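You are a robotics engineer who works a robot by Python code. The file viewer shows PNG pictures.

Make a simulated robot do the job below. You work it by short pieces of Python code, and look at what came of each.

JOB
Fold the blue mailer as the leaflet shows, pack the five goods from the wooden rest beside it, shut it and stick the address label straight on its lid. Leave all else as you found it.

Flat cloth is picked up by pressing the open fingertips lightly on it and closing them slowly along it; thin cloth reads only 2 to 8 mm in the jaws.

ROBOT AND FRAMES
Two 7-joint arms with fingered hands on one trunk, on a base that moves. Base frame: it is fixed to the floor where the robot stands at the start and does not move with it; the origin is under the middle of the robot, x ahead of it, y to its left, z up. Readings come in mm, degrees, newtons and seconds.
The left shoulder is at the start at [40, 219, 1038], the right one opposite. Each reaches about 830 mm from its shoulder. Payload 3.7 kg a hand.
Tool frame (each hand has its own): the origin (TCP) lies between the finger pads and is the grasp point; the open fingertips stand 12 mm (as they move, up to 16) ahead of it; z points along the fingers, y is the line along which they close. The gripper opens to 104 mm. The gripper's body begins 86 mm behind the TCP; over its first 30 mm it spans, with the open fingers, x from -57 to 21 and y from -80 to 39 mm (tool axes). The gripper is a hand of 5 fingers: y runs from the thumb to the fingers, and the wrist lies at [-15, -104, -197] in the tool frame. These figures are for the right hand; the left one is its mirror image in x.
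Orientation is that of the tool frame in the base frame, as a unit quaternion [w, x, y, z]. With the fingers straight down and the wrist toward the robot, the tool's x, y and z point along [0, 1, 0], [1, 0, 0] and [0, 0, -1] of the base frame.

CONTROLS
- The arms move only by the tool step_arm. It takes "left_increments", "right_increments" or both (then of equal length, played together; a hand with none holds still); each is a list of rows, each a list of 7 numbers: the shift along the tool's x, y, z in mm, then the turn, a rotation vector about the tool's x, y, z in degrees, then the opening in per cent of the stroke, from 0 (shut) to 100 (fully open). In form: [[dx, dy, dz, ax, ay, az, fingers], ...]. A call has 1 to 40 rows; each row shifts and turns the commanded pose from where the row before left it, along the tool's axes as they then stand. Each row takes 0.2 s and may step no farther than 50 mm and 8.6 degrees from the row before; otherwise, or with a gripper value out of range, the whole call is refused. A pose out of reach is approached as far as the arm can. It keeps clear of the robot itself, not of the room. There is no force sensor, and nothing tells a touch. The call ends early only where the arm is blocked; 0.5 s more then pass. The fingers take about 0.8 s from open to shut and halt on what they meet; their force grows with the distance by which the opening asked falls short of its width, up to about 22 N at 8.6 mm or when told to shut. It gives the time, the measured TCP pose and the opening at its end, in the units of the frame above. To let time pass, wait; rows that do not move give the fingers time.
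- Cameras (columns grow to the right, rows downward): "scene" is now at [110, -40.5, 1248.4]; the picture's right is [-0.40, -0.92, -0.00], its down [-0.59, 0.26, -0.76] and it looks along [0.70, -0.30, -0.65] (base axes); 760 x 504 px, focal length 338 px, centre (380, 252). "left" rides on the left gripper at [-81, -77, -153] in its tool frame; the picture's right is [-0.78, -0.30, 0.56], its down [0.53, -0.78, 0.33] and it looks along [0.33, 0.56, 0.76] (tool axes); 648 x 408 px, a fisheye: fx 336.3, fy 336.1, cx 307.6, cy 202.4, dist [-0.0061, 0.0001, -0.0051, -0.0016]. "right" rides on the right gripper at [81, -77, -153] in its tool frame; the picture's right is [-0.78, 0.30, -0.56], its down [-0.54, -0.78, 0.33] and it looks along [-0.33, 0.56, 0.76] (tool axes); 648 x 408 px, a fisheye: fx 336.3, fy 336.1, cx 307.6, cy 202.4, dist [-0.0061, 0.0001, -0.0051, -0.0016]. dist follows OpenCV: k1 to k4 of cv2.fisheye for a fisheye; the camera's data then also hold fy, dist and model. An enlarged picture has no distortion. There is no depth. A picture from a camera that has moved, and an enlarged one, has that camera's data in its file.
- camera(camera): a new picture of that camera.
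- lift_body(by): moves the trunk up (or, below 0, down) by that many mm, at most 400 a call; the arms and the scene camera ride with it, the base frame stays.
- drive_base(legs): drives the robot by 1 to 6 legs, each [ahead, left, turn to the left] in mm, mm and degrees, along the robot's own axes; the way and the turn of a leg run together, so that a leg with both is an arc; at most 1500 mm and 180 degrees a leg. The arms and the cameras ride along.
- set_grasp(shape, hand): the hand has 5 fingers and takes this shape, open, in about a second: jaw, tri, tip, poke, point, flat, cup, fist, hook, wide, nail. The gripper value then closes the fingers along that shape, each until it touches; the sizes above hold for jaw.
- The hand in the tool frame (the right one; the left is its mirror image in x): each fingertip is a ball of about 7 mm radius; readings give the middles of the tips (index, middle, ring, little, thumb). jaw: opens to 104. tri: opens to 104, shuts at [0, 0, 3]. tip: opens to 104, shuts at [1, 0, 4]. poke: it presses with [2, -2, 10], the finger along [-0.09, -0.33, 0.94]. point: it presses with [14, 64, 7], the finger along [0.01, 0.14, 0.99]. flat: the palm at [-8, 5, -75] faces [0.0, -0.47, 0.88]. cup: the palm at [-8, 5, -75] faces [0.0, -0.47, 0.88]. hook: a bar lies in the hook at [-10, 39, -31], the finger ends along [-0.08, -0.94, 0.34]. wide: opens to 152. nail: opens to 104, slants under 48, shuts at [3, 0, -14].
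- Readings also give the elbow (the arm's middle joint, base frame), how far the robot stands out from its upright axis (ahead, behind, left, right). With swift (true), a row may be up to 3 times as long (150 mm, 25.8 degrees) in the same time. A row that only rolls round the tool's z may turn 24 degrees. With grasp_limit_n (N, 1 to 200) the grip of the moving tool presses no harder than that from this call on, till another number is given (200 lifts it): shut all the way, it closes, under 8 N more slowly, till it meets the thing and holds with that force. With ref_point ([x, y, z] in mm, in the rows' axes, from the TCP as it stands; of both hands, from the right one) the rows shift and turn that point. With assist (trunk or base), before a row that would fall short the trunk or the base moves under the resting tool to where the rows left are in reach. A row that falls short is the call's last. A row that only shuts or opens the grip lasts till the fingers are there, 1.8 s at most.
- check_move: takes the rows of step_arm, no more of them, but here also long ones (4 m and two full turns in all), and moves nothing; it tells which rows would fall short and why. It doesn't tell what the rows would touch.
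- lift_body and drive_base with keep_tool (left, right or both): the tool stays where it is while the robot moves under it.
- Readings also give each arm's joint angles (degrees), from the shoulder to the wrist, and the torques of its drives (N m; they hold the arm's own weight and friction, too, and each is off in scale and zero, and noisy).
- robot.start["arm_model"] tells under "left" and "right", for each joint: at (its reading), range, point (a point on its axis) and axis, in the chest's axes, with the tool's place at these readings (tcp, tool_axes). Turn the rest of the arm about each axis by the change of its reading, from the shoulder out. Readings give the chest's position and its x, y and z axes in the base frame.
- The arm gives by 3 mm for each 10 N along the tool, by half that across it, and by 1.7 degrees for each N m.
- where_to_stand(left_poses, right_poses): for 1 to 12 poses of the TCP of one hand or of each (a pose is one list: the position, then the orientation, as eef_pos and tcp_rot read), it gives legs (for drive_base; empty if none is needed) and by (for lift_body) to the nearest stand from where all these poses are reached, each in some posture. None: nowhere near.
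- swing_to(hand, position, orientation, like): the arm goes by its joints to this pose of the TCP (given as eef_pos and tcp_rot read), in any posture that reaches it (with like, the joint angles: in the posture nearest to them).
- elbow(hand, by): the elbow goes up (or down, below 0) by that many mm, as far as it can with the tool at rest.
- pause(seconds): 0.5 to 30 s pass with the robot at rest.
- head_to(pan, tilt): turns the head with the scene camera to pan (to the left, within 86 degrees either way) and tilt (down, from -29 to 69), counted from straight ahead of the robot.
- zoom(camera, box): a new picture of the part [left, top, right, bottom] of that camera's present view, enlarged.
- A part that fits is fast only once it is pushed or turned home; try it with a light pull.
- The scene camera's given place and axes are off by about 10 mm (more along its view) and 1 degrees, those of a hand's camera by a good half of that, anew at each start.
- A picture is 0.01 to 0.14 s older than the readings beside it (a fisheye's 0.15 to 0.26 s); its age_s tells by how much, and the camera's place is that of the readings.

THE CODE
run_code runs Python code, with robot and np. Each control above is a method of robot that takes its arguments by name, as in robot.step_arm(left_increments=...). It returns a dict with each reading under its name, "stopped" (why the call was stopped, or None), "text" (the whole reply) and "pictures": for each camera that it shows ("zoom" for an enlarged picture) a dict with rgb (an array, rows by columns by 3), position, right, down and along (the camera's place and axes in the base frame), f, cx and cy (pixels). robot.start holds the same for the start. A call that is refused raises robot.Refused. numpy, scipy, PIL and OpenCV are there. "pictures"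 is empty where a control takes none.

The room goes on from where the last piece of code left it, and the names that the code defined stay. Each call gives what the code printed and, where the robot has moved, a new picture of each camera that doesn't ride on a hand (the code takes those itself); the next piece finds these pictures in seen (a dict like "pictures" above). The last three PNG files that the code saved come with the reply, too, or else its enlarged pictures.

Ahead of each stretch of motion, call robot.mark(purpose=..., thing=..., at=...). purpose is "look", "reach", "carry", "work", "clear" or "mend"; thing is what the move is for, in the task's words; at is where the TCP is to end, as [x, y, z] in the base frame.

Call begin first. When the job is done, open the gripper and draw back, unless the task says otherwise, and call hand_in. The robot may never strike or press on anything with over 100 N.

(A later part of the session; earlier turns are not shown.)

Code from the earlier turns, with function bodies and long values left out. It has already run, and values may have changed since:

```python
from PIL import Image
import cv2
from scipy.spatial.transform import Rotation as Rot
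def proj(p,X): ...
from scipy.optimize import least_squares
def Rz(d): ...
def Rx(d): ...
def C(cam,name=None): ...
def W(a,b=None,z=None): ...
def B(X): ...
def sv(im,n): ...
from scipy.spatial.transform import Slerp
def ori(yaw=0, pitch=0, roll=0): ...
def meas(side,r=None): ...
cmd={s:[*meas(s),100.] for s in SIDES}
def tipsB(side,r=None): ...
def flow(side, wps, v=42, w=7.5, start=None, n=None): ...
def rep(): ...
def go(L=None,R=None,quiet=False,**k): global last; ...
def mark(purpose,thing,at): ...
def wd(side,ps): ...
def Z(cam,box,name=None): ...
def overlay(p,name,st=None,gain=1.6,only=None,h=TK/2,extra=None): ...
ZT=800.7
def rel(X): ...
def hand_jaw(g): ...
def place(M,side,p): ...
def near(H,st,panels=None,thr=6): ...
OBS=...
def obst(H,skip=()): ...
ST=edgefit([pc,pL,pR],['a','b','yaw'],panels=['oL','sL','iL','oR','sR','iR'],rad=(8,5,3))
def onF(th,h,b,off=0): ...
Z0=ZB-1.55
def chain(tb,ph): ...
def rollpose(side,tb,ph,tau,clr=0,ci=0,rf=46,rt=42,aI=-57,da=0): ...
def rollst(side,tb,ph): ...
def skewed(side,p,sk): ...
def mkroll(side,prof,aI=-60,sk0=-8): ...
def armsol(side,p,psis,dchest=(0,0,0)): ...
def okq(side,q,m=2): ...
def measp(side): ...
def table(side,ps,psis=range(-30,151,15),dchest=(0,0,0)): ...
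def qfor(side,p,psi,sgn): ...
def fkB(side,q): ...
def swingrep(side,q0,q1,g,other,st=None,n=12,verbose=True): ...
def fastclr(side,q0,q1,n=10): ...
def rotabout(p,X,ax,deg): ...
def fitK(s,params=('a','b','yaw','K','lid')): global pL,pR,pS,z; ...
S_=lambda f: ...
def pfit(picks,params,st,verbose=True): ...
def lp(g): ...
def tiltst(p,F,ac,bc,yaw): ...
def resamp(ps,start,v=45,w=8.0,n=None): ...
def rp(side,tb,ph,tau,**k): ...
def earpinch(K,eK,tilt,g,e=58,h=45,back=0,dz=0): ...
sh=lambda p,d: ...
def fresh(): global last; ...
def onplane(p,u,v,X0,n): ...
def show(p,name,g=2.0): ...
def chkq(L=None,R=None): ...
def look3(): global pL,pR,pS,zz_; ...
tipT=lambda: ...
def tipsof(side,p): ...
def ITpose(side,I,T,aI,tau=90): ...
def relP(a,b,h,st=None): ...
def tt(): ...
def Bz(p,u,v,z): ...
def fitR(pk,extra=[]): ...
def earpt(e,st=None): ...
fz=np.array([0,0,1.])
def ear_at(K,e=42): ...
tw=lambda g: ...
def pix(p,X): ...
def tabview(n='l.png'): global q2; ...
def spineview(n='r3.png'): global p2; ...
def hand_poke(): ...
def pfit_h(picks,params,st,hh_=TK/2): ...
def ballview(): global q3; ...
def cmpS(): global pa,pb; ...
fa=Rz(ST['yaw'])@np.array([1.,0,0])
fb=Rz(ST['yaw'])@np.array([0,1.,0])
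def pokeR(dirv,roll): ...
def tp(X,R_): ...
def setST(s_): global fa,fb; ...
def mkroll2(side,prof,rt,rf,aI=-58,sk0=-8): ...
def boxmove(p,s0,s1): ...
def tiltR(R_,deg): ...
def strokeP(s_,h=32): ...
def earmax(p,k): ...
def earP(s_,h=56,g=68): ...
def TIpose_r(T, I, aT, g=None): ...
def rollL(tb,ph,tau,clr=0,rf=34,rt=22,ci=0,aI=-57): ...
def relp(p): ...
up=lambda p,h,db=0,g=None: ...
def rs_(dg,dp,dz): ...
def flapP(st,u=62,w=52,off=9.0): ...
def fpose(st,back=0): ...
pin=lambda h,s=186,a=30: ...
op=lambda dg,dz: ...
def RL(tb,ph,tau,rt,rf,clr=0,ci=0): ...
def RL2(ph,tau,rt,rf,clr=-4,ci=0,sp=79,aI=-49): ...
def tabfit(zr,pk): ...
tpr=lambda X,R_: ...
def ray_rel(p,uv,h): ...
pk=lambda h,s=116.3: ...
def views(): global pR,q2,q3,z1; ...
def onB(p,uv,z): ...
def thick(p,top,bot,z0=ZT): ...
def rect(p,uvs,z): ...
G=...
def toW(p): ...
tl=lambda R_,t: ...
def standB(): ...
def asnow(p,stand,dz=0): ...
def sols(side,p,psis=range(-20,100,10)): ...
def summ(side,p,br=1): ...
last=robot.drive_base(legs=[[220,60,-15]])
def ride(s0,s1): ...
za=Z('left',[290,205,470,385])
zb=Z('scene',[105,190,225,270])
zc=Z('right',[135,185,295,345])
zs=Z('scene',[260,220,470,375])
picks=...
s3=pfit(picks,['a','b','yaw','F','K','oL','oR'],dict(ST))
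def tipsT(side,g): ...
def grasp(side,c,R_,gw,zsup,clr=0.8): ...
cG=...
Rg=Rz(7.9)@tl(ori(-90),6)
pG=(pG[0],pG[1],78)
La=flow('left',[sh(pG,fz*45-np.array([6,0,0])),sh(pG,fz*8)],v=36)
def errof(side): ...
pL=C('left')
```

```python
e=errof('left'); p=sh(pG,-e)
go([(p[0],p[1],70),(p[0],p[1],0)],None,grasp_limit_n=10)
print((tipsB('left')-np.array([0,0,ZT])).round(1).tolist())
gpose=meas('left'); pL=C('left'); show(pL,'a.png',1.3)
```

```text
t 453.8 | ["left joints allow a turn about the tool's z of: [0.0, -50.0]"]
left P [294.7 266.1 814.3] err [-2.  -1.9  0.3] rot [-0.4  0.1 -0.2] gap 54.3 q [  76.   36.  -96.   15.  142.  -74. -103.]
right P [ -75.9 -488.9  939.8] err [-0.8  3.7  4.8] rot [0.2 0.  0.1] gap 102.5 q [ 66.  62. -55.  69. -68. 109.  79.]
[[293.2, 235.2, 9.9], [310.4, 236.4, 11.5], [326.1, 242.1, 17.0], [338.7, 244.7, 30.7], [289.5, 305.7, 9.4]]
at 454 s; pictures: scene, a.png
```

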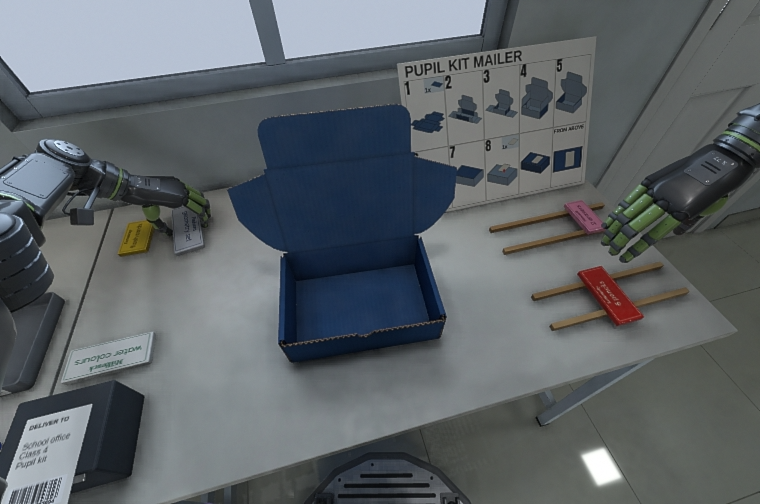

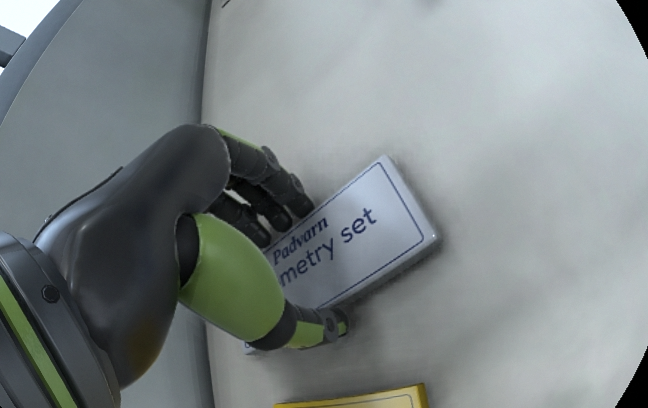

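```python
c0=cmd['left']
mark('carry','geometry set',relP(3,0,12))
go([sh(c0,np.array([-1,0,8])),sh(c0,np.array([-6,0,24])),sh(c0,np.array([-18,0,48]))],None)
pL=C('left'); za=Z('left',[235,140,455,360]); show(za,'a.png',1.3); zb=Z('scene',[125,160,245,260]); show(zb,'b.png',1.5)
```

```text
t 455.0 | ["left joints allow a turn about the tool's z of: [10.0, -40.0]"]
left P [277.2 265.3 859.7] err [-1.6 -2.7 -2.3] rot [-0.4  0.1 -0.2] gap 49.9 q [ 83.  50. -98.  42. 136. -67. -91.]
right P [ -75.4 -488.7  939.5] err [-0.2  3.8  4.5] rot [0.2 0.1 0.1] gap 102.5 q [ 67.  62. -55.  69. -68. 110.  79.]
at 455 s; pictures: scene, a.png, b.png
```

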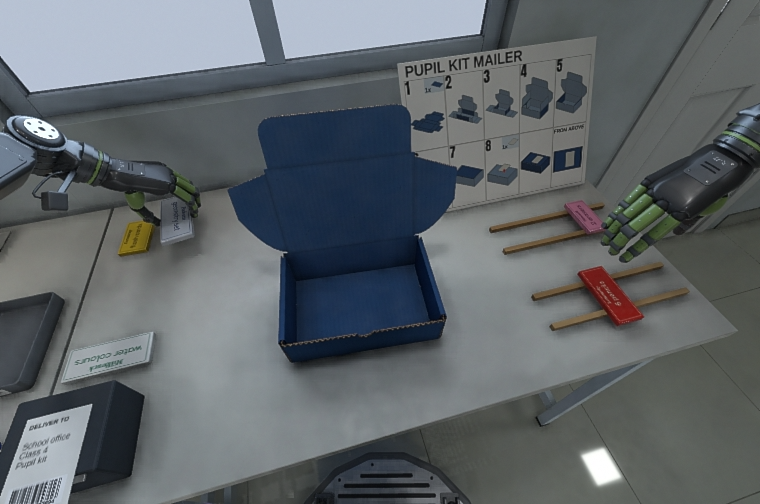

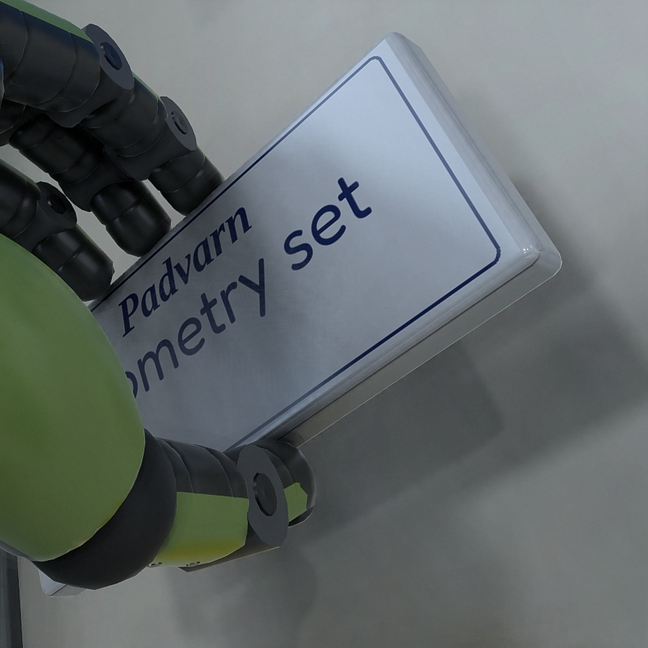

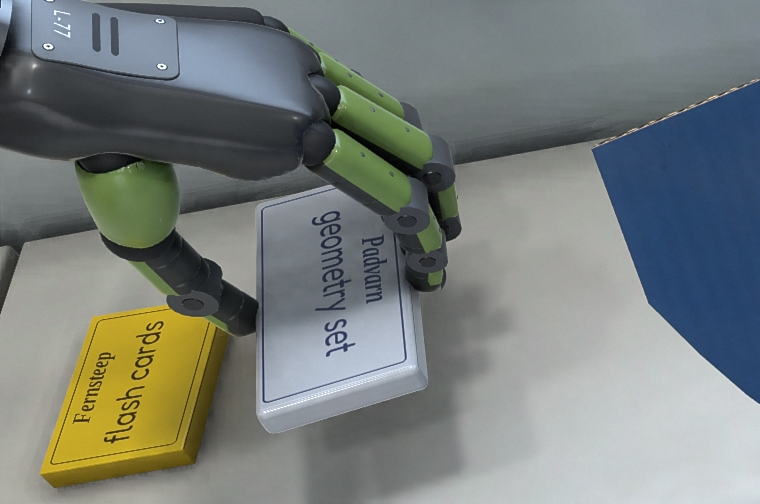

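```python
def objfit(obs,P0,R0,lines=()):
    # obs: (pic, local point, u, v); lines: (pic, local p, local q, u, v)
    def f(x):
        R=Rot.from_rotvec(np.radians(x[3:])).as_matrix()@R0; P=P0+x[:3]; o=[]
        for p,X,u,v in obs:
            Xw=P+R@np.array(X,float); o+=list((np.ravel(pix(p,Xw))-[u,v])/p['f']*np.linalg.norm(W(Xw)-p['position'])*(0.5 if p['cam']=='scene' else 1))
        for p,X,Y,u,v in lines:
            Xw=P+R@np.array(X,float); a=np.ravel(pix(p,Xw)); b=np.ravel(pix(p,P+R@np.array(Y,float))); t=(b-a)/np.linalg.norm(b-a)
            o.append((t[0]*(v-a[1])-t[1]*(u-a[0]))/p['f']*np.linalg.norm(W(Xw)-p['position']))
        return np.r_[o,0.02*x]
    so=least_squares(f,np.zeros(6)); x=so.x; R=Rot.from_rotvec(np.radians(x[3:])).as_matrix()@R0
    print('fit',(P0+x[:3]).round(1),'ypr',Rot.from_matrix(R).as_euler('ZYX',degrees=True).round(1),'res',so.fun[:-6].round(1)); return P0+x[:3],R
hx,hy=64.8,25.5
Pt,Rt=objfit([(za,(-hx,hy,0),503,256),(za,(-hx,-hy,0),381,54),(zb,(-hx,hy,0),263,404),(zb,(-hx,-hy,0),407,361),(zb,(hx,hy,0),263,207)],np.array([281,267,857.]),Rz(7.9),
   [(za,(-hx,hy,0),(hx,hy,0),240,441),(za,(-hx,-hy,0),(hx,-hy,0),95,306)])
Ph_,Rh_=meas('left'); print(Ph_,(tipsB('left')).round(1).tolist())
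```

```text
fit [281.8 268.7 860.3] ypr [9.4 4.3 1.2] res [ 0.7  0.2 -0.  -0.3  0.2 -0.8  0.3 -0.4  0.3 -0.7  0.3  0.5]
[277.2 265.3 859.7] [[275.6, 234.4, 856.0], [292.8, 235.6, 857.6], [307.9, 243.4, 863.0], [321.2, 245.8, 876.4], [271.6, 301.8, 855.5]]
at 455 s; pictures: none, as the robot has not moved
```

```python
held={}
def sethold(side,Pt,Rt):
    P_,R_=meas(side); held[side]=(R_.T@(Pt-P_),R_.T@Rt)
def handfor(side,Pt,Rt,g=0):
    t,Rr=held[side]; Rh=Rt@Rr.T; return (np.array(Pt)-Rh@t,Rh,g)
def objS(side,p,it):
    t,Rr=held[side]; P=p[0]+p[1]@t; R=p[1]@Rr
    pts=[(x,y,z) for x in np.linspace(-it['L']/2+2,it['L']/2-2,9) for y in (-it['Wd']/2+2,0,it['Wd']/2-2) for z in (-2,-it['t']+2)]
    return {'item':np.c_[np.array(pts)@R.T+P,np.full(len(pts),2.)]}
def audit(side,ps,it=None,gw=None,thr=8,st=None):
    for p in ps:
        H=place(hand_jaw(gw if gw is not None else p[2]),side,p)
        if it: H.update(objS(side,p,it))
        print(p[0].round(0),[x for x in near(H,st or ST,thr=thr) if x[1]!='base'][:3],obst(H,skip=('table',)),wd(side,[p]))
sethold('left',Pt,Rt)
Rb_=Rz(ST['yaw']); tgt=handfor('left',relP(3.5,0,1.55+11.5),Rb_)
c0=cmd['left']; Rm=Slerp([0,1],Rot.from_matrix([c0[1],tgt[1]]))
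Lc=flow('left',[(np.array([170,262,905.]),Rm(0.15).as_matrix(),0),(np.array([30,205,925.]),Rm(0.5).as_matrix(),0),(np.array([-5,60,925.]),Rm(0.85).as_matrix(),0),sh(tgt,fz*100-fa*4),sh(tgt,fz*55-fa*1),sh(tgt,fz*16)],v=44)
audit('left',Lc,G['geo'],55); print(chkq(Lc))
```

```text
[243. 267. 879.] [] (130, 'water', 'item') [549.]
[207. 265. 894.] [] (108, 'water', 'item') [513.]
[172. 262. 905.] [] (94, 'water', 'item') [478.]
[132. 255. 912.] [] (90, 'water', 'item') [440.]
[ 91. 243. 919.] [] (70, 'disp', 'item') [398.]
[ 54. 225. 923.] [] (68, 'disp', 'item') [358.]
[ 30. 205. 925.] [] (82, 'disp', 'item') [331.]
[ 16. 177. 925.] [] (101, 'disp', 'thumb') [312.]
[  5. 139. 925.] [] (132, 'disp', 'thumb') [295.]
[ -3.  96. 925.] [] (170, 'disp', 'thumb') [287.]
[ -5.  56. 925.] [] (208, 'disp', 'thumb') [290.]
[ -4.   8. 924.] [] (220, 'leaflet', 'item') [303.]
[ -1. -37. 920.] [] (182, 'leaflet', 'item') [323.]
[  1. -52. 911.] [] (168, 'leaflet', 'item') [334.]
[  4. -52. 869.] [] (166, 'leaflet', 'item') [345.]
[  5. -52. 830.] [(6.0, 'K', 'item', [98, -27], 'in')] (165, 'leaflet', 'item') [357.]
check 16 : every row is in reach
at 455 s; pictures: scene
```

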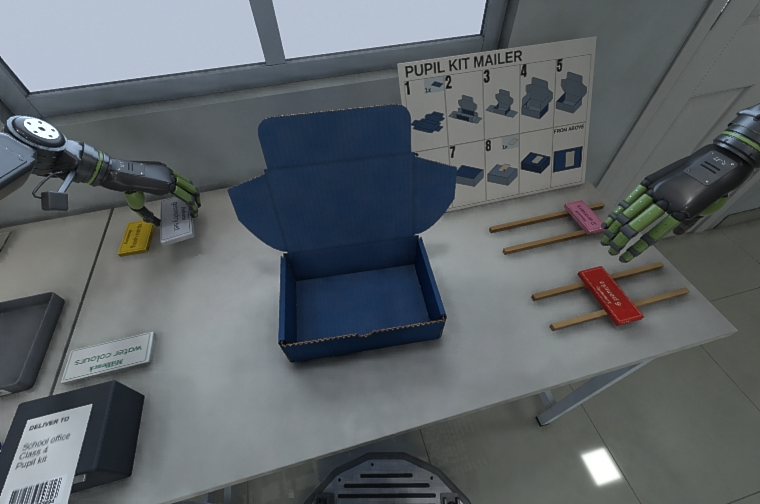

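```python
go(Lc[:-1],None)
pL=C('left'); show(pL,'a.png',1.6); zs=Z('scene',[260,200,470,375]); show(zs,'b.png',1.8)
P_,R_=meas('left'); t_,Rr=held['left']; Pn=P_+R_@t_; print(rel(Pn)-[0,0,Z0],Rot.from_matrix(R_@Rr).as_euler('ZYX',degrees=True).round(1))
def ovl_item(p,name,Pn,Rn,it,gain=1.6,only=('F','K','oL','oR')):
    overlay(p,name,ST,gain=gain,only=list(only)); im=np.array(Image.open(name))
    cs=[Pn+Rn@np.array([x*it['L']/2,y*it['Wd']/2,0]) for x,y in [(1,1),(1,-1),(-1,-1),(-1,1),(1,1)]]
    X=np.concatenate([np.linspace(u,v,8) for u,v in zip(cs,cs[1:])]); uv=proj(p,W(X)).astype(np.int32); cv2.polylines(im,[uv],False,(0,255,0),1); sv(im,name)
ovl_item(pL,'a.png',Pn,R_@Rr,G['geo']); ovl_item(zs,'b.png',Pn,R_@Rr,G['geo'])
```

```text
t 459.3 | ["left joints allow a turn about the tool's z of: [190.0, -100.0]"]
left P [  3.4 -52.9 872.1] err [-0.4 -0.7  3.3] rot [-0.4  0.3  0. ] gap 48.5 q [  84.   43. -101.  119.   72.  -38.   -5.]
right P [ -75.5 -490.6  940.2] err [-0.4  2.   5.2] rot [0.2 0.  0.1] gap 102.5 q [ 66.  62. -55.  69. -68. 109.  79.]
[ 2.2 -0.8 70.8] [-5.6  0.3 -0.4]
at 459 s; pictures: scene, a.png, b.png
```

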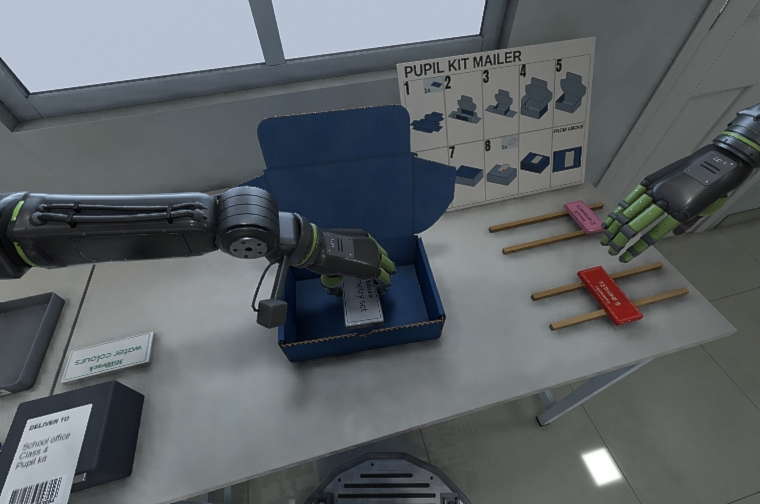

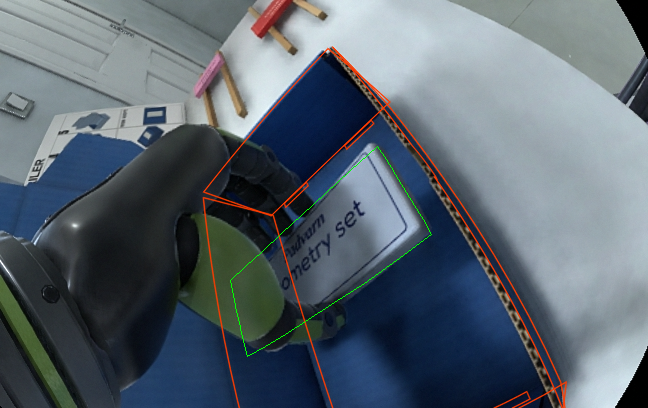

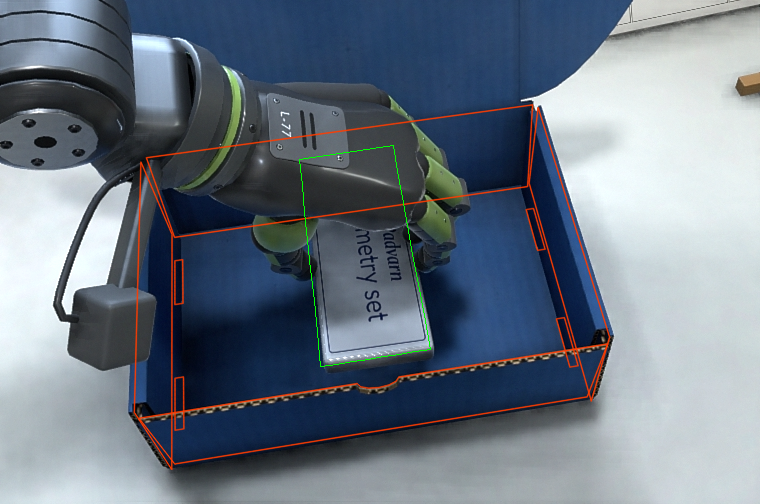

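```python
e=errof('left'); t2=sh(tgt,-e+fa*0.5+fz*0.8)
go([sh(t2,fz*22),sh(t2,fz*5),t2],None)
print((np.array([rel(x) for x in tipsB('left')])-[0,0,Z0]).round(1).tolist())
mark('clear','geometry set',t2[0]+fz*100)
go([(t2[0],t2[1],76)],None,quiet=True)
zs=Z('scene',[260,200,470,375]); show(zs,'b.png',1.8); pL=C('left'); show(pL,'a.png',1.7)
zw=Z('scene',[50,315,170,405]); show(zw,'c.png',1.4)
```

```text
t 460.3 | ["left joints allow a turn about the tool's z of: [190.0, -110.0]"]
left P [  3.1 -54.1 822.9] err [-2.6 -2.5 11.1] rot [-1.6  0.1 -0.1] gap 43.3 q [  77.   42. -102.  116.   65.  -33.   -6.]
right P [ -76.7 -490.8  939.3] err [-1.5  1.7  4.3] rot [0.2 0.  0.1] gap 102.5 q [ 67.  62. -55.  69. -68. 110.  79.]
[[-8.8, -33.2, 18.3], [8.5, -30.1, 22.6], [22.6, -26.0, 27.1], [37.1, -27.2, 42.3], [-1.9, 29.3, 15.1]]
at 462 s; pictures: scene, b.png, a.png, c.png
```

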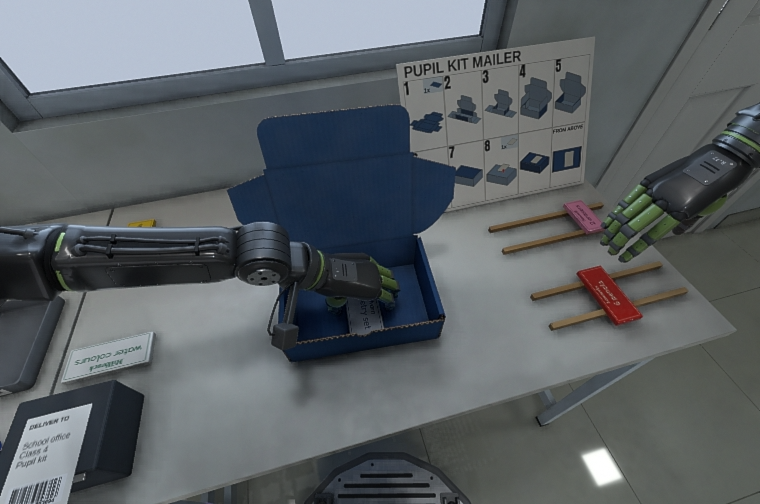

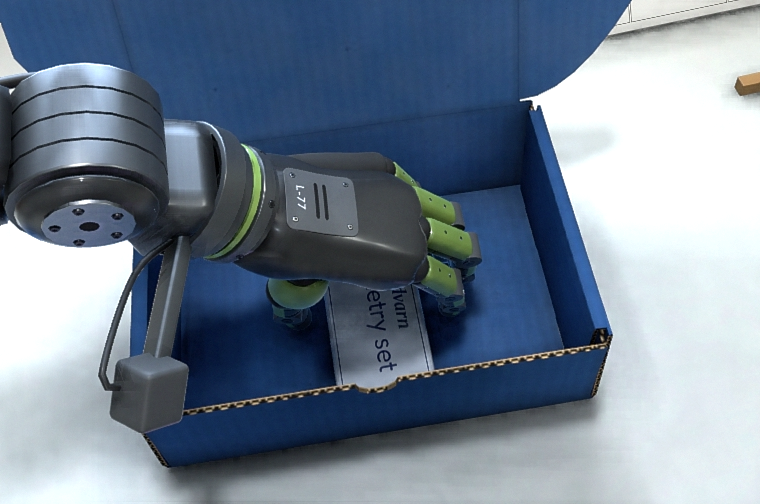

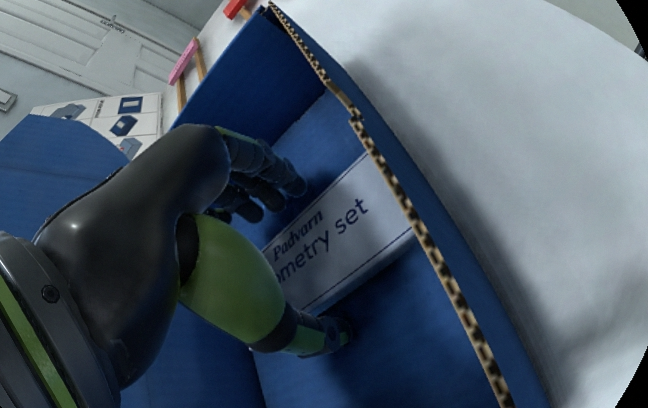

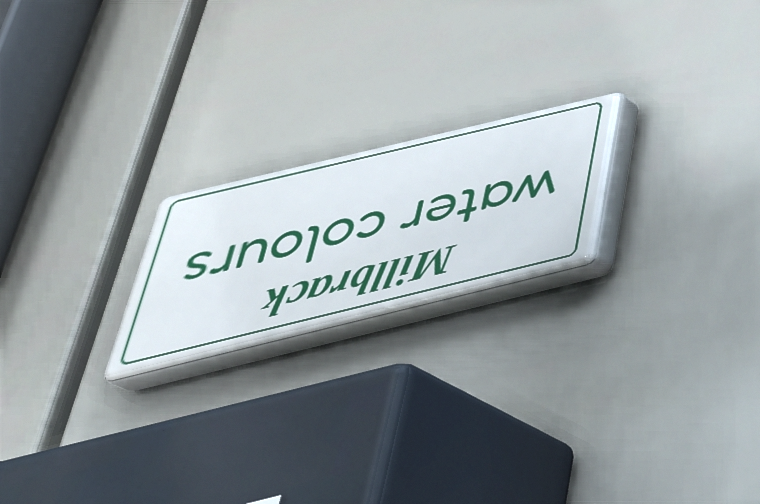

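```python
rep()
print(thick(zw,(105,379),(131,391)),thick(zw,(627,92),(639,110)))
Xw=rect(zw,[(118,366),(576,253),(603,101),(173,202)],ZT+11); rect(zw,[(103,381),(597,263),(627,91),(162,197)],ZT+10)
print([onB(zw,u,ZT+70).round(0) for u in [(405,364),(5,460)]])
```

```text
left P [  2.  -51.6 815.9] err [-3.7 -0.   4.1] rot [-0.1  0.2  0. ] gap 78.3 q [  77.   42. -103.  115.   65.  -34.   -5.]
right P [ -76.6 -490.8  940.9] err [-1.4  1.7  5.9] rot [0.2 0.  0.1] gap 102.5 q [ 67.  62. -55.  69. -68. 109.  79.]
(np.float64(10.0), np.float64(0.23666388489928555)) (np.float64(9.5), np.float64(1.735995747948699))
 corners [[1.0, 429.0], [2.0, 309.0], [51.0, 309.0], [50.0, 428.0]] sides [120.4, 49.0, 119.7, 49.2] dirs [-89.7, -0.1, 90.2, 179.1] centre [ 25.9 368.8 811.7]
 corners [[-2.0, 433.0], [-3.0, 303.0], [53.0, 303.0], [54.0, 433.0]] sides [129.9, 55.4, 130.3, 55.4] dirs [-90.3, -0.3, 89.7, -179.9] centre [ 25.5 367.8 810.7]
[array([-51., 309., 871.]), array([-50., 399., 871.])]
at 462 s; pictures: none, as the robot has not moved
```

```python
G['water'].update(c=(25.7,368.3),yaw=89.9,L=130,Wd=55.4,t=10.5)
OBS['disp']=([-192,303,800],[-48,428,873]); OBS.pop('water',None)
pW,zz=grasp('left',(25.7,365),ori(0),54,ZT,clr=0.3); pW=(pW[0],pW[1],74); print(pW[0],zz)
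c0=cmd['left']; Rm=Slerp([0,1],Rot.from_matrix([c0[1],pW[1]]))
La=flow('left',[(c0[0]+fz*55,c0[1],76),(c0[0]+fz*108+fb*15,Rm(0.06).as_matrix(),76),(np.array([15,150,925.]),Rm(0.5).as_matrix(),75),(np.array([28,320,905.]),Rm(0.92).as_matrix(),74),sh(pW,fz*50+np.array([2,0,0])),sh(pW,fz*7)],v=46,w=8.2)
audit('left',La); print(chkq(La))
```

```text
[ 25.7 365.  811.6] [ 7.3  7.3 10.9  7.3]
[  6. -52. 855.] [] (175, 'leaflet', 'little') [351.]
[  6. -46. 904.] [] (178, 'leaflet', 'little') [333.]
[  8. -29. 921.] [] (186, 'leaflet', 'little') [316.]
[  9.  -3. 922.] [] (205, 'leaflet', 'little') [296.]
[ 10.  31. 924.] [] (228, 'disp', 'thumb') [276.]
[ 12.  69. 924.] [] (193, 'disp', 'thumb') [259.]
[ 13. 108. 925.] [] (158, 'disp', 'thumb') [246.]
[ 15. 144. 925.] [] (128, 'disp', 'thumb') [239.]
[ 17. 176. 925.] [] (102, 'disp', 'thumb') [235.]
[ 20. 209. 923.] [] (79, 'disp', 'thumb') [236.]
[ 23. 240. 920.] [] (58, 'disp', 'thumb') [240.]
[ 26. 272. 915.] [] (43, 'disp', 'thumb') [247.]
[ 28. 303. 909.] [] (36, 'disp', 'thumb') [255.]
[ 28. 337. 897.] [] (28, 'disp', 'thumb') [269.]
[ 28. 365. 861.] [] (18, 'disp', 'thumb') [289.]
[ 26. 365. 819.] [] (11, 'disp', 'thumb') [304.]
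check 16 : every row is in reach
at 462 s; pictures: scene
```

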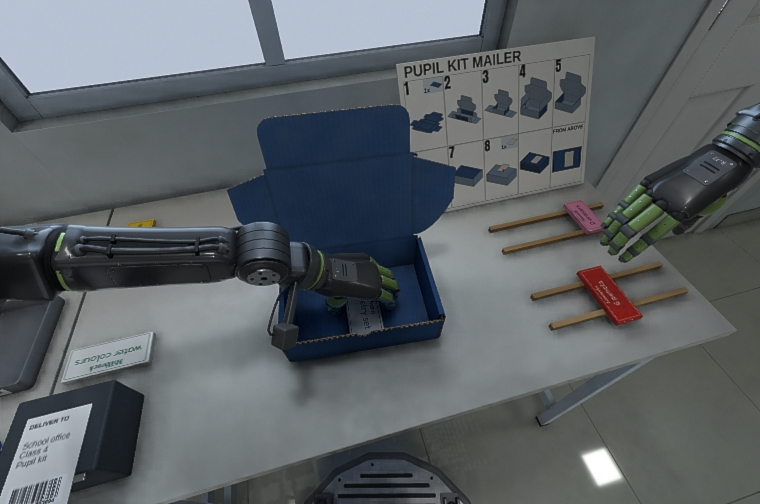

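```python
La=flow('left',[(c0[0]+fz*55,c0[1],76),(c0[0]+fz*100+fb*15,Rm(0.06).as_matrix(),76),(np.array([26,150,912.]),Rm(0.5).as_matrix(),75),(np.array([36,320,898.]),Rm(0.92).as_matrix(),74),sh(pW,fz*50+np.array([3,0,0])),sh(pW,fz*7)],v=46,w=8.2)
bad=[near(place(hand_jaw(p[2]),'left',p),ST,thr=12) for p in La[1:]]; print([b[:1] for b in bad if b],wd('left',La).min()); ck=chkq(La); print(ck)
if 'every' in ck:
    mark('reach','water colours',pW[0]); go(La,None)
    print((tipsB('left')-np.array([0,0,ZT])).round(1).tolist(),B(np.array(last['left_elbow'])).round(0))
    pL=C('left'); show(pL,'a.png',1.3); zs=Z('scene',[260,220,470,375]); show(zs,'b.png',1.8)
```

```text
[] 248.0
check 16 : every row is in reach
t 466.0 | ["left joints allow a turn about the tool's z of: [20.0, -110.0]"]
left P [ 24.3 365.6 818.7] err [-1.4  0.6  0.1] rot [-0.2  0.2 -0.3] gap 75.8 q [  84.  107. -116.  128.   33.  -40.   63.]
right P [ -76.7 -488.9  939.5] err [-1.6  3.6  4.5] rot [0.1 0.  0.1] gap 102.5 q [ 67.  62. -55.  69. -68. 110.  79.]
[[69.3, 359.7, 14.4], [70.8, 376.8, 15.9], [71.3, 393.4, 18.8], [72.6, 408.4, 32.5], [-22.7, 365.8, 13.9]] [-293.  535. 1151.]
at 466 s; pictures: scene, a.png, b.png
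```

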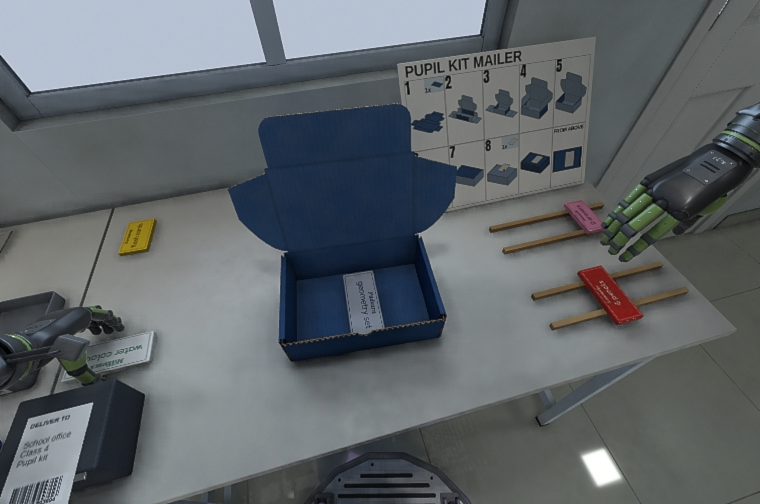

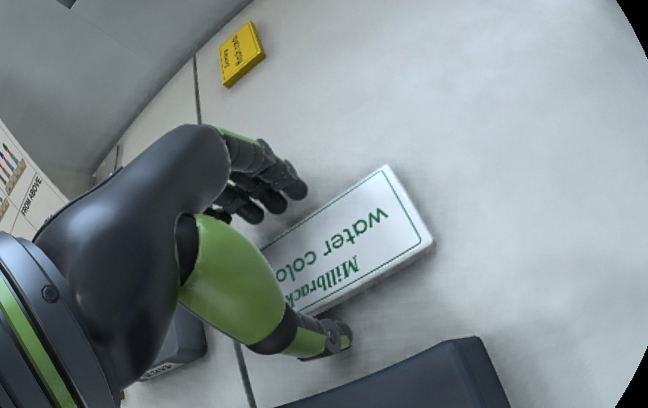

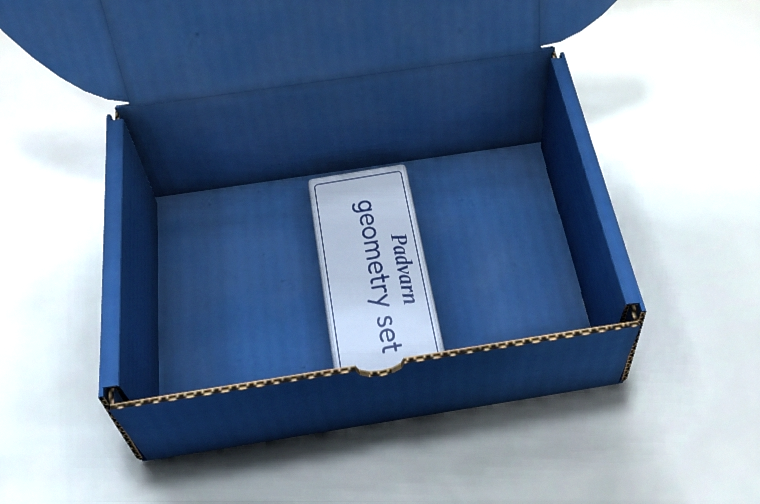

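```python
print([ (rel(onB(zs,u,Z0+12.8))-[0,0,Z0]).round(1).tolist() for u in [(314,184),(400,170),(340,366),(437,351)]],[ (rel(onB(zs,u,Z0+1.55))-[0,0,Z0]).round(1).tolist() for u in [(158,197),(541,142)]])
e=errof('left'); p=sh(pW,-e-fz*0.8)
go([(p[0],p[1],68),(p[0],p[1],68)],None,quiet=True)
print(errof('left').round(1),(tipsB('left')-np.array([0,0,ZT])).round(1).tolist())
go([(p[0],p[1],0)],None,grasp_limit_n=10)
print((tipsB('left')-np.array([0,0,ZT])).round(1).tolist())
```

```text
[[63.7, 22.5, 12.8], [64.9, -28.0, 12.8], [-51.7, 20.0, 12.8], [-51.8, -30.6, 12.8]] [[78.3, 114.5, 1.5], [78.5, -115.9, 1.5]]
[ 0.7 -0.6  2.1] [[68.6, 357.6, 8.6], [70.7, 373.7, 8.5], [72.3, 391.5, 12.0], [72.3, 406.9, 26.0], [-14.2, 364.6, 9.6]]
t 467.6 | ["left joints allow a turn about the tool's z of: [20.0, -110.0]"]
left P [ 26.  364.  812.4] err [-1.1 -0.4  1.8] rot [-0.2  0.2 -0.5] gap 59.9 q [  84.  106. -117.  127.   32.  -39.   65.]
right P [ -76.9 -489.   939.5] err [-1.8  3.5  4.5] rot [0.1 0.  0.1] gap 102.5 q [ 67.  62. -55.  69. -68. 110.  79.]
[[58.6, 357.4, 7.3], [60.9, 374.7, 8.1], [60.7, 391.4, 12.1], [61.4, 406.2, 21.8], [-14.3, 363.9, 8.0]]
at 468 s; pictures: scene
```

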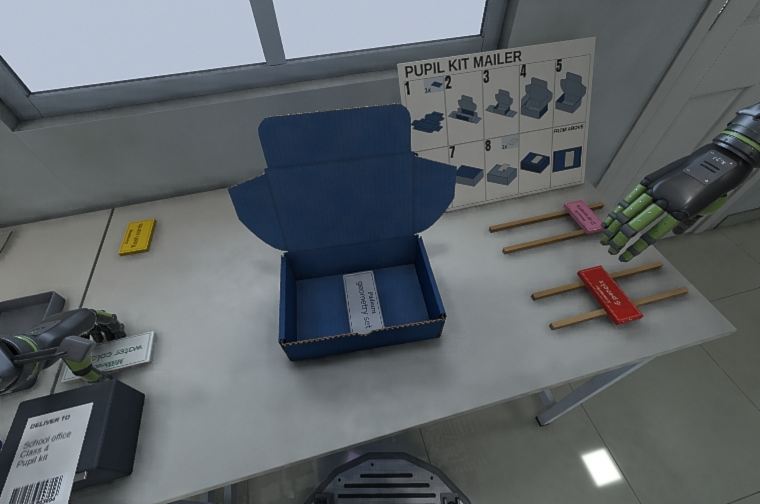

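```python
c0=cmd['left']; q=sh(c0,fz*1.8)
go([q,q,q],None)
print((tipsB('left')-np.array([0,0,ZT])).round(1).tolist())
pL=C('left'); za=Z('left',[235,140,455,360]); show(za,'a.png',1.3)
```

```text
t 468.8 | ["left joints allow a turn about the tool's z of: [20.0, -110.0]"]
left P [ 27.1 363.6 811.6] err [-0.1 -0.8 -0.8] rot [-0.3  0.2 -0.3] gap 49.7 q [  84.  106. -117.  127.   32.  -39.   65.]
right P [ -76.6 -488.9  939.5] err [-1.5  3.7  4.5] rot [0.1 0.  0.1] gap 102.5 q [ 67.  62. -55.  69. -68. 110.  79.]
[[54.6, 358.0, 6.9], [55.9, 374.8, 6.5], [54.5, 390.0, 11.2], [70.0, 406.4, 23.6], [-11.2, 364.0, 7.0]]
at 469 s; pictures: scene, a.png
```

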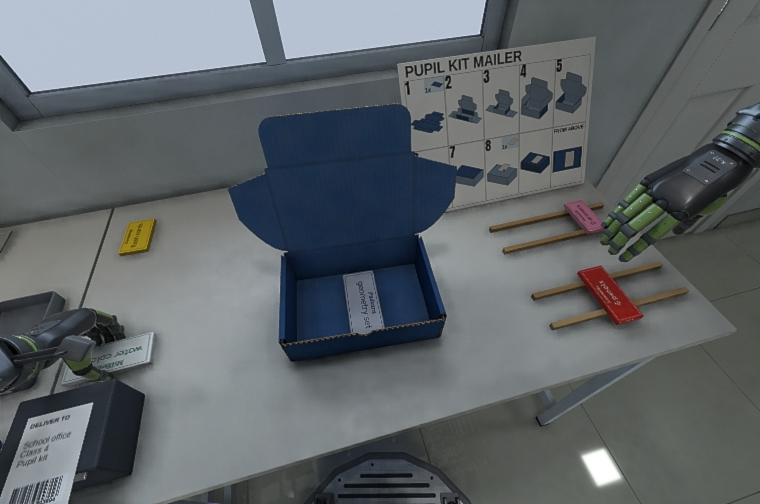

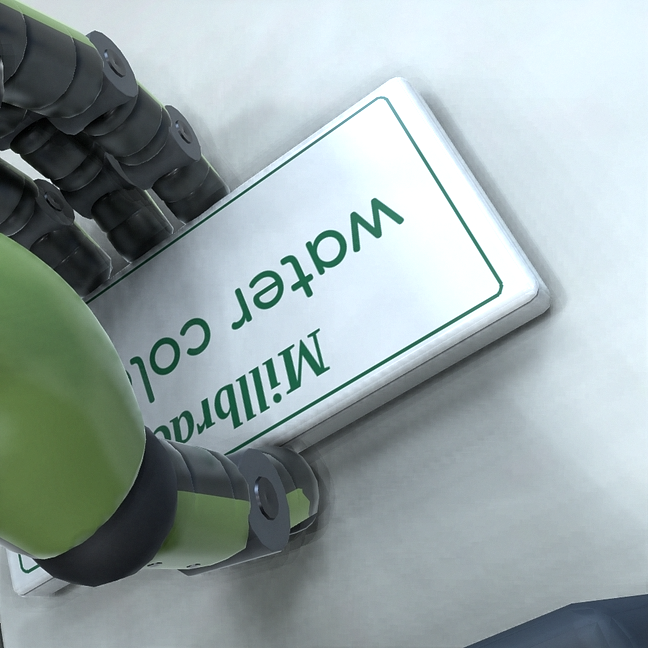

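```python
X=[onB(za,u,ZT+10.7) for u in [(506,290),(389,94),(20,574)]]; print(np.round(X,1))
cw=(X[1]+X[2])/2; yw=np.degrees(np.arctan2(*(X[2]-X[0])[1::-1])); print(cw,yw)
sethold('left',cw,Rz(yw))
tgt=handfor('left',relP(7.5,-3,1.55+11.3+10.7),Rz(ST['yaw']))
c0=cmd['left']; Rm=Slerp([0,1],Rot.from_matrix([c0[1],tgt[1]])); print(np.degrees(Rot.from_matrix(c0[1].T@tgt[1]).magnitude()))
Lc=flow('left',[sh(c0,np.array([2,0,12])),(c0[0]+np.array([10,-8,62]),Rm(0.02).as_matrix(),0),(np.array([36,290,908.]),Rm(0.16).as_matrix(),0),(np.array([14,130,914.]),Rm(0.62).as_matrix(),0),sh(tgt,fz*90-fa*6+fb*8),sh(tgt,fz*45-fa*1),sh(tgt,fz*12)],v=42,w=8)
audit('left',Lc,G['water'],50); print(chkq(Lc))
```

```text
[[ -1.1 307.3 811.4]
 [ 47.4 307.8 811.4]
 [ -4.  428.5 811.4]]
[ 21.7 368.1 811.4] 91.38444051461882
97.35310338343221
[ 35. 362. 854.] [] (32, 'disp', 'thumb') [295.]
[ 37. 347. 885.] [] (44, 'disp', 'thumb') [285.]
[ 36. 306. 905.] [] (51, 'disp', 'thumb') [270.]
[ 35. 272. 909.] [] (56, 'disp', 'thumb') [264.]
[ 32. 244. 911.] [] (67, 'disp', 'thumb') [262.]
[ 28. 218. 912.] [] (81, 'disp', 'thumb') [262.]
[ 23. 193. 913.] [] (97, 'disp', 'thumb') [264.]
[ 18. 167. 913.] [] (117, 'disp', 'thumb') [268.]
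[ 15. 138. 914.] [] (141, 'disp', 'thumb') [274.]
[ 12. 102. 914.] [] (172, 'disp', 'thumb') [284.]
[  9.  57. 915.] [] (212, 'disp', 'thumb') [300.]
[  6.  12. 916.] [] (219, 'leaflet', 'little') [323.]
[  4. -27. 916.] [] (189, 'leaflet', 'little') [348.]
[  4. -49. 916.] [] (175, 'leaflet', 'little') [371.]
[  7. -58. 879.] [] (166, 'leaflet', 'item') [384.]
[  9. -58. 838.] [(7.6, 'K', 'item', [105, -3], 'in')] (165, 'leaflet', 'item') [396.]
check 16 : every row is in reach
at 469 s; pictures: scene
```

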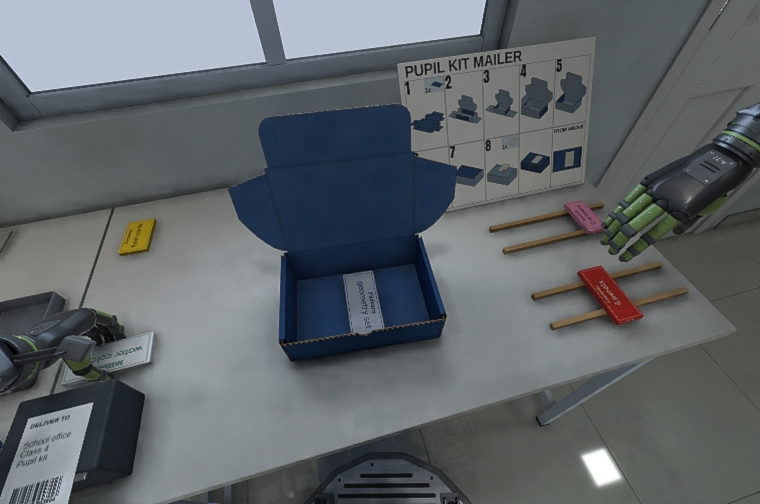

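```python
mark('carry','water colours',tgt[0])
go([sh(c0,np.array([1,0,10]))]+Lc,None)
P_,R_=meas('left'); t_,Rr=held['left']; Pn=P_+R_@t_; print(rel(Pn)-[0,0,Z0],Rot.from_matrix(R_@Rr).as_euler('ZYX',degrees=True).round(1))
pL=C('left'); zs=Z('scene',[260,200,470,375]); ovl_item(pL,'a.png',Pn,R_@Rr,G['water']); ovl_item(zs,'b.png',Pn,R_@Rr,G['water'])
```

```text
t 473.3 | ["left joints allow a turn about the tool's z of: [170.0, -160.0]"]
left P [  6.5 -57.1 842.5] err [-2.2  1.1  4.5] rot [-0.2  0.1 -0.3] gap 48.6 q [ 78.  39. -97. 109.  88. -43. -18.]
right P [ -75.6 -490.6  939.9] err [-0.5  2.   4.9] rot [0.2 0.  0.1] gap 102.5 q [ 67.  62. -55.  69. -68. 109.  79.]
[ 5.3 -2.1 40. ] [-6.   0.1 -0.2]
at 473 s; pictures: scene, a.png, b.png
```

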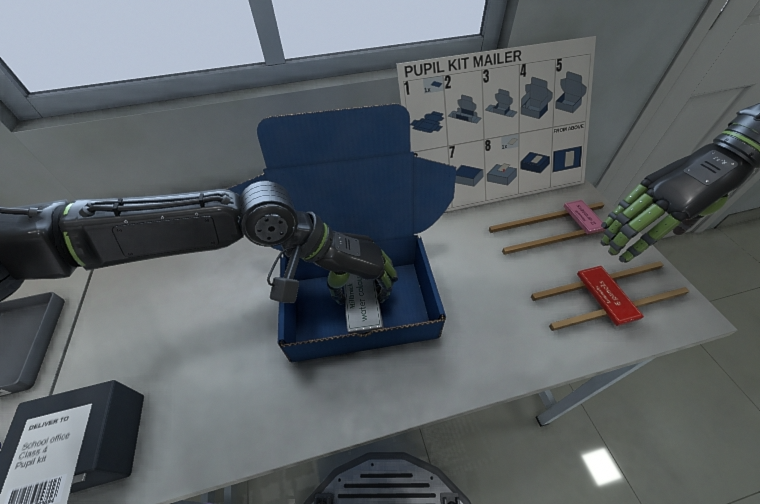

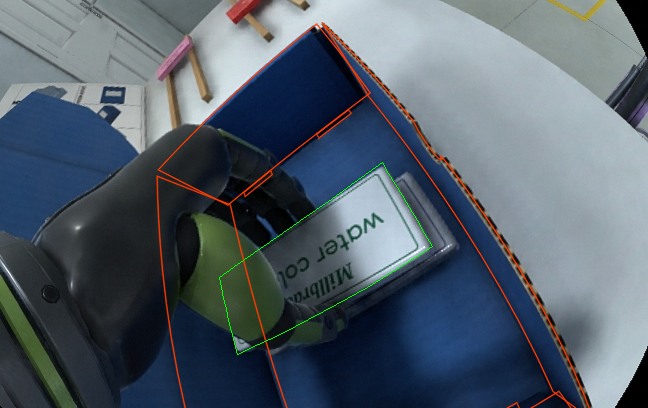

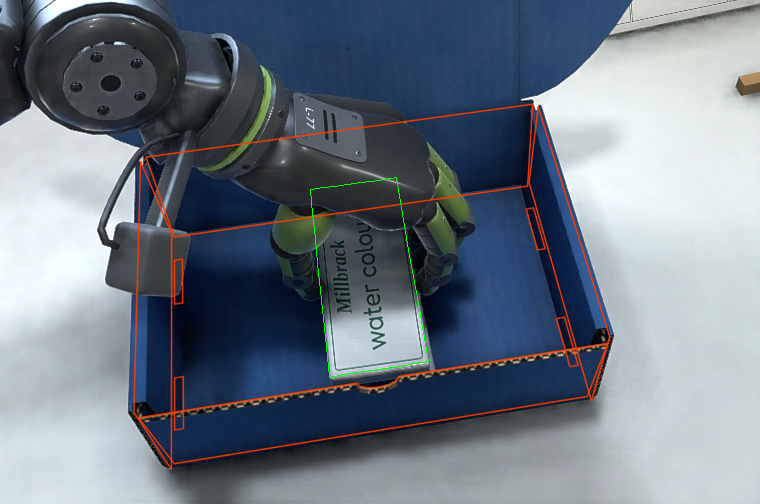

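```python
e=errof('left'); t2=sh(handfor('left',relP(6.5,-3.5,1.55+11.3+10.7+0.5),Rz(ST['yaw'])),-e)
go([sh(t2,fz*5),t2],None,quiet=True); print(errof('left').round(1))
mark('clear','water colours',t2[0]+fz*90)
go([(t2[0],t2[1],74)],None,quiet=True); print(errof('left').round(1))
pF,zz=grasp('left',np.array(G['flash']['c'])+Rz(-2.3)[:2,1]*(-6),ori(-2.3),86,ZT,clr=0.8); pF=(pF[0],pF[1],100); print(pF[0],zz)
c0=cmd['left']; Rm=Slerp([0,1],Rot.from_matrix([c0[1],pF[1]]))
La=flow('left',[(c0[0]+fz*45,c0[1],74),(c0[0]+fz*88+fb*15,Rm(0.05).as_matrix(),76),(np.array([20,140,912.]),Rm(0.4).as_matrix(),82),(np.array([130,300,905.]),Rm(0.75).as_matrix(),92),sh(pF,fz*55-np.array([22,3,0])),sh(pF,fz*12)],v=46,w=8.2)
audit('left',La,thr=20)
pP,zz=grasp('right',(-94,-476.3),ori(90),45,ZT+12.7,clr=-1.2); pP=(pP[0],pP[1],68); print(pP[0],zz)
Ra=flow('right',[sh(pP,fz*50),sh(pP,fz*10-errof('right'))],v=30); Ra=[tuple(cmd['right'])]*(len(La)-len(Ra))+Ra
print(chkq(La,Ra))
```

```text
[-3.  -0.9  5.2]
[-2.  -0.8  1.7]
[299.6 367.5 812.1] [ 7.8  7.8 11.4  7.8]
[ 10. -60. 862.] [] (161, 'leaflet', 'little') [388.]
[ 11. -49. 906.] [] (165, 'leaflet', 'little') [370.]
[ 12. -26. 911.] [] (179, 'leaflet', 'little') [349.]
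[ 14.  12. 911.] [(18.9, 'iL', 'thumb', [-12, 208], 'out'), (18.9, 'sL', 'thumb', [-12, 208], 'out')] (209, 'leaflet', 'little') [325.]
[ 15.  58. 912.] [] (200, 'disp', 'thumb') [303.]
[ 17. 104. 912.] [(18.0, 'iL', 'middle', [30, 208], 'out'), (18.0, 'sL', 'middle', [30, 208], 'out'), (19.2, 'oL', 'middle', [30, 202], 'in')] (156, 'disp', 'thumb') [288.]
[ 21. 145. 912.] [] (120, 'disp', 'thumb') [280.]
[ 32. 182. 912.] [] (93, 'disp', 'thumb') [284.]
[ 53. 219. 910.] [] (78, 'disp', 'thumb') [302.]
[ 80. 254. 909.] [] (85, 'disp', 'thumb') [327.]
[110. 283. 907.] [] (107, 'disp', 'thumb') [354.]
[139. 306. 904.] [] (131, 'disp', 'thumb') [380.]
[176. 327. 899.] [] (164, 'disp', 'thumb') [413.]
[217. 345. 891.] [] (201, 'disp', 'thumb') [451.]
[255. 359. 879.] [] (234, 'disp', 'wrist') [485.]
[282. 365. 863.] [] (242, 'disp', 'wrist') [511.]
[300. 368. 824.] [] (234, 'disp', 'wrist') [536.]
[ -94.  -476.3  822.8] [5.8 5.8 9.4 5.9]
check 17 : every row is in reach
at 475 s; pictures: scene
```

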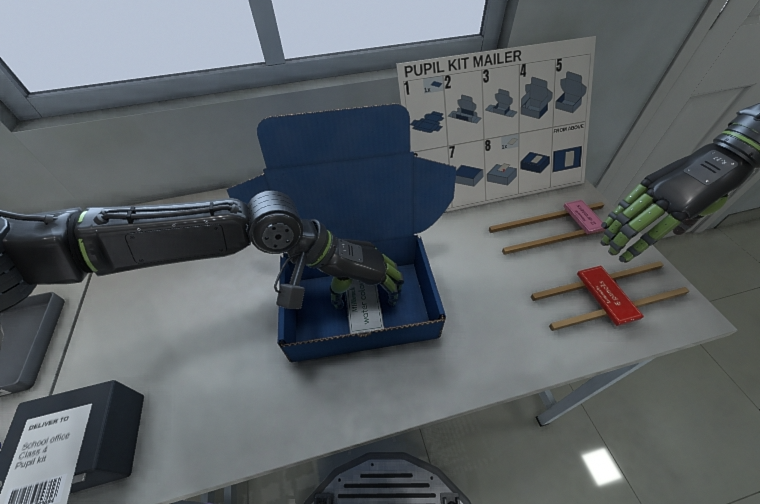

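```python
mark('reach','flash cards and pencils',pF[0]); go(La,Ra)
print((tipsB('left')-np.array([0,0,ZT])).round(1).tolist());print((tipsB('right')-np.array([0,0,ZT])).round(1).tolist())
pL=C('left'); pR=C('right'); za=Z('left',[235,120,455,380]); show(za,'a.png',1.2); zc=Z('right',[170,130,420,380]); show(zc,'c.png',1.3); zs=Z('scene',[260,220,470,375]); show(zs,'b.png',1.8)
```

```text
t 479.9 | ["left joints allow a turn about the tool's z of: [0.0, -100.0]", "right joints allow a turn about the tool's z of: [80.0, -270.0]"]
left P [300.2 365.2 824.4] err [ 0.6 -2.3  0.3] rot [-0.3  0.3 -0.1] gap 99.9 q [ 78.  63. -97.  65.  79. -36.  22.]
right P [ -94.5 -475.2  831.4] err [-1.   3.   3.5] rot [ 0.3 -0.2  0.3] gap 72.9 q [ 51.  66. -57.  74. -66.  91.  77.]
[[353.5, 356.9, 20.0], [359.5, 374.3, 19.8], [361.7, 390.5, 23.6], [359.5, 405.7, 42.5], [241.0, 368.5, 21.4]]
[[-100.1, -432.7, 26.9], [-83.8, -431.4, 28.0], [-66.3, -432.3, 30.9], [-51.9, -430.5, 44.3], [-94.2, -519.5, 27.2]]
at 480 s; pictures: scene, a.png, c.png, b.png
```

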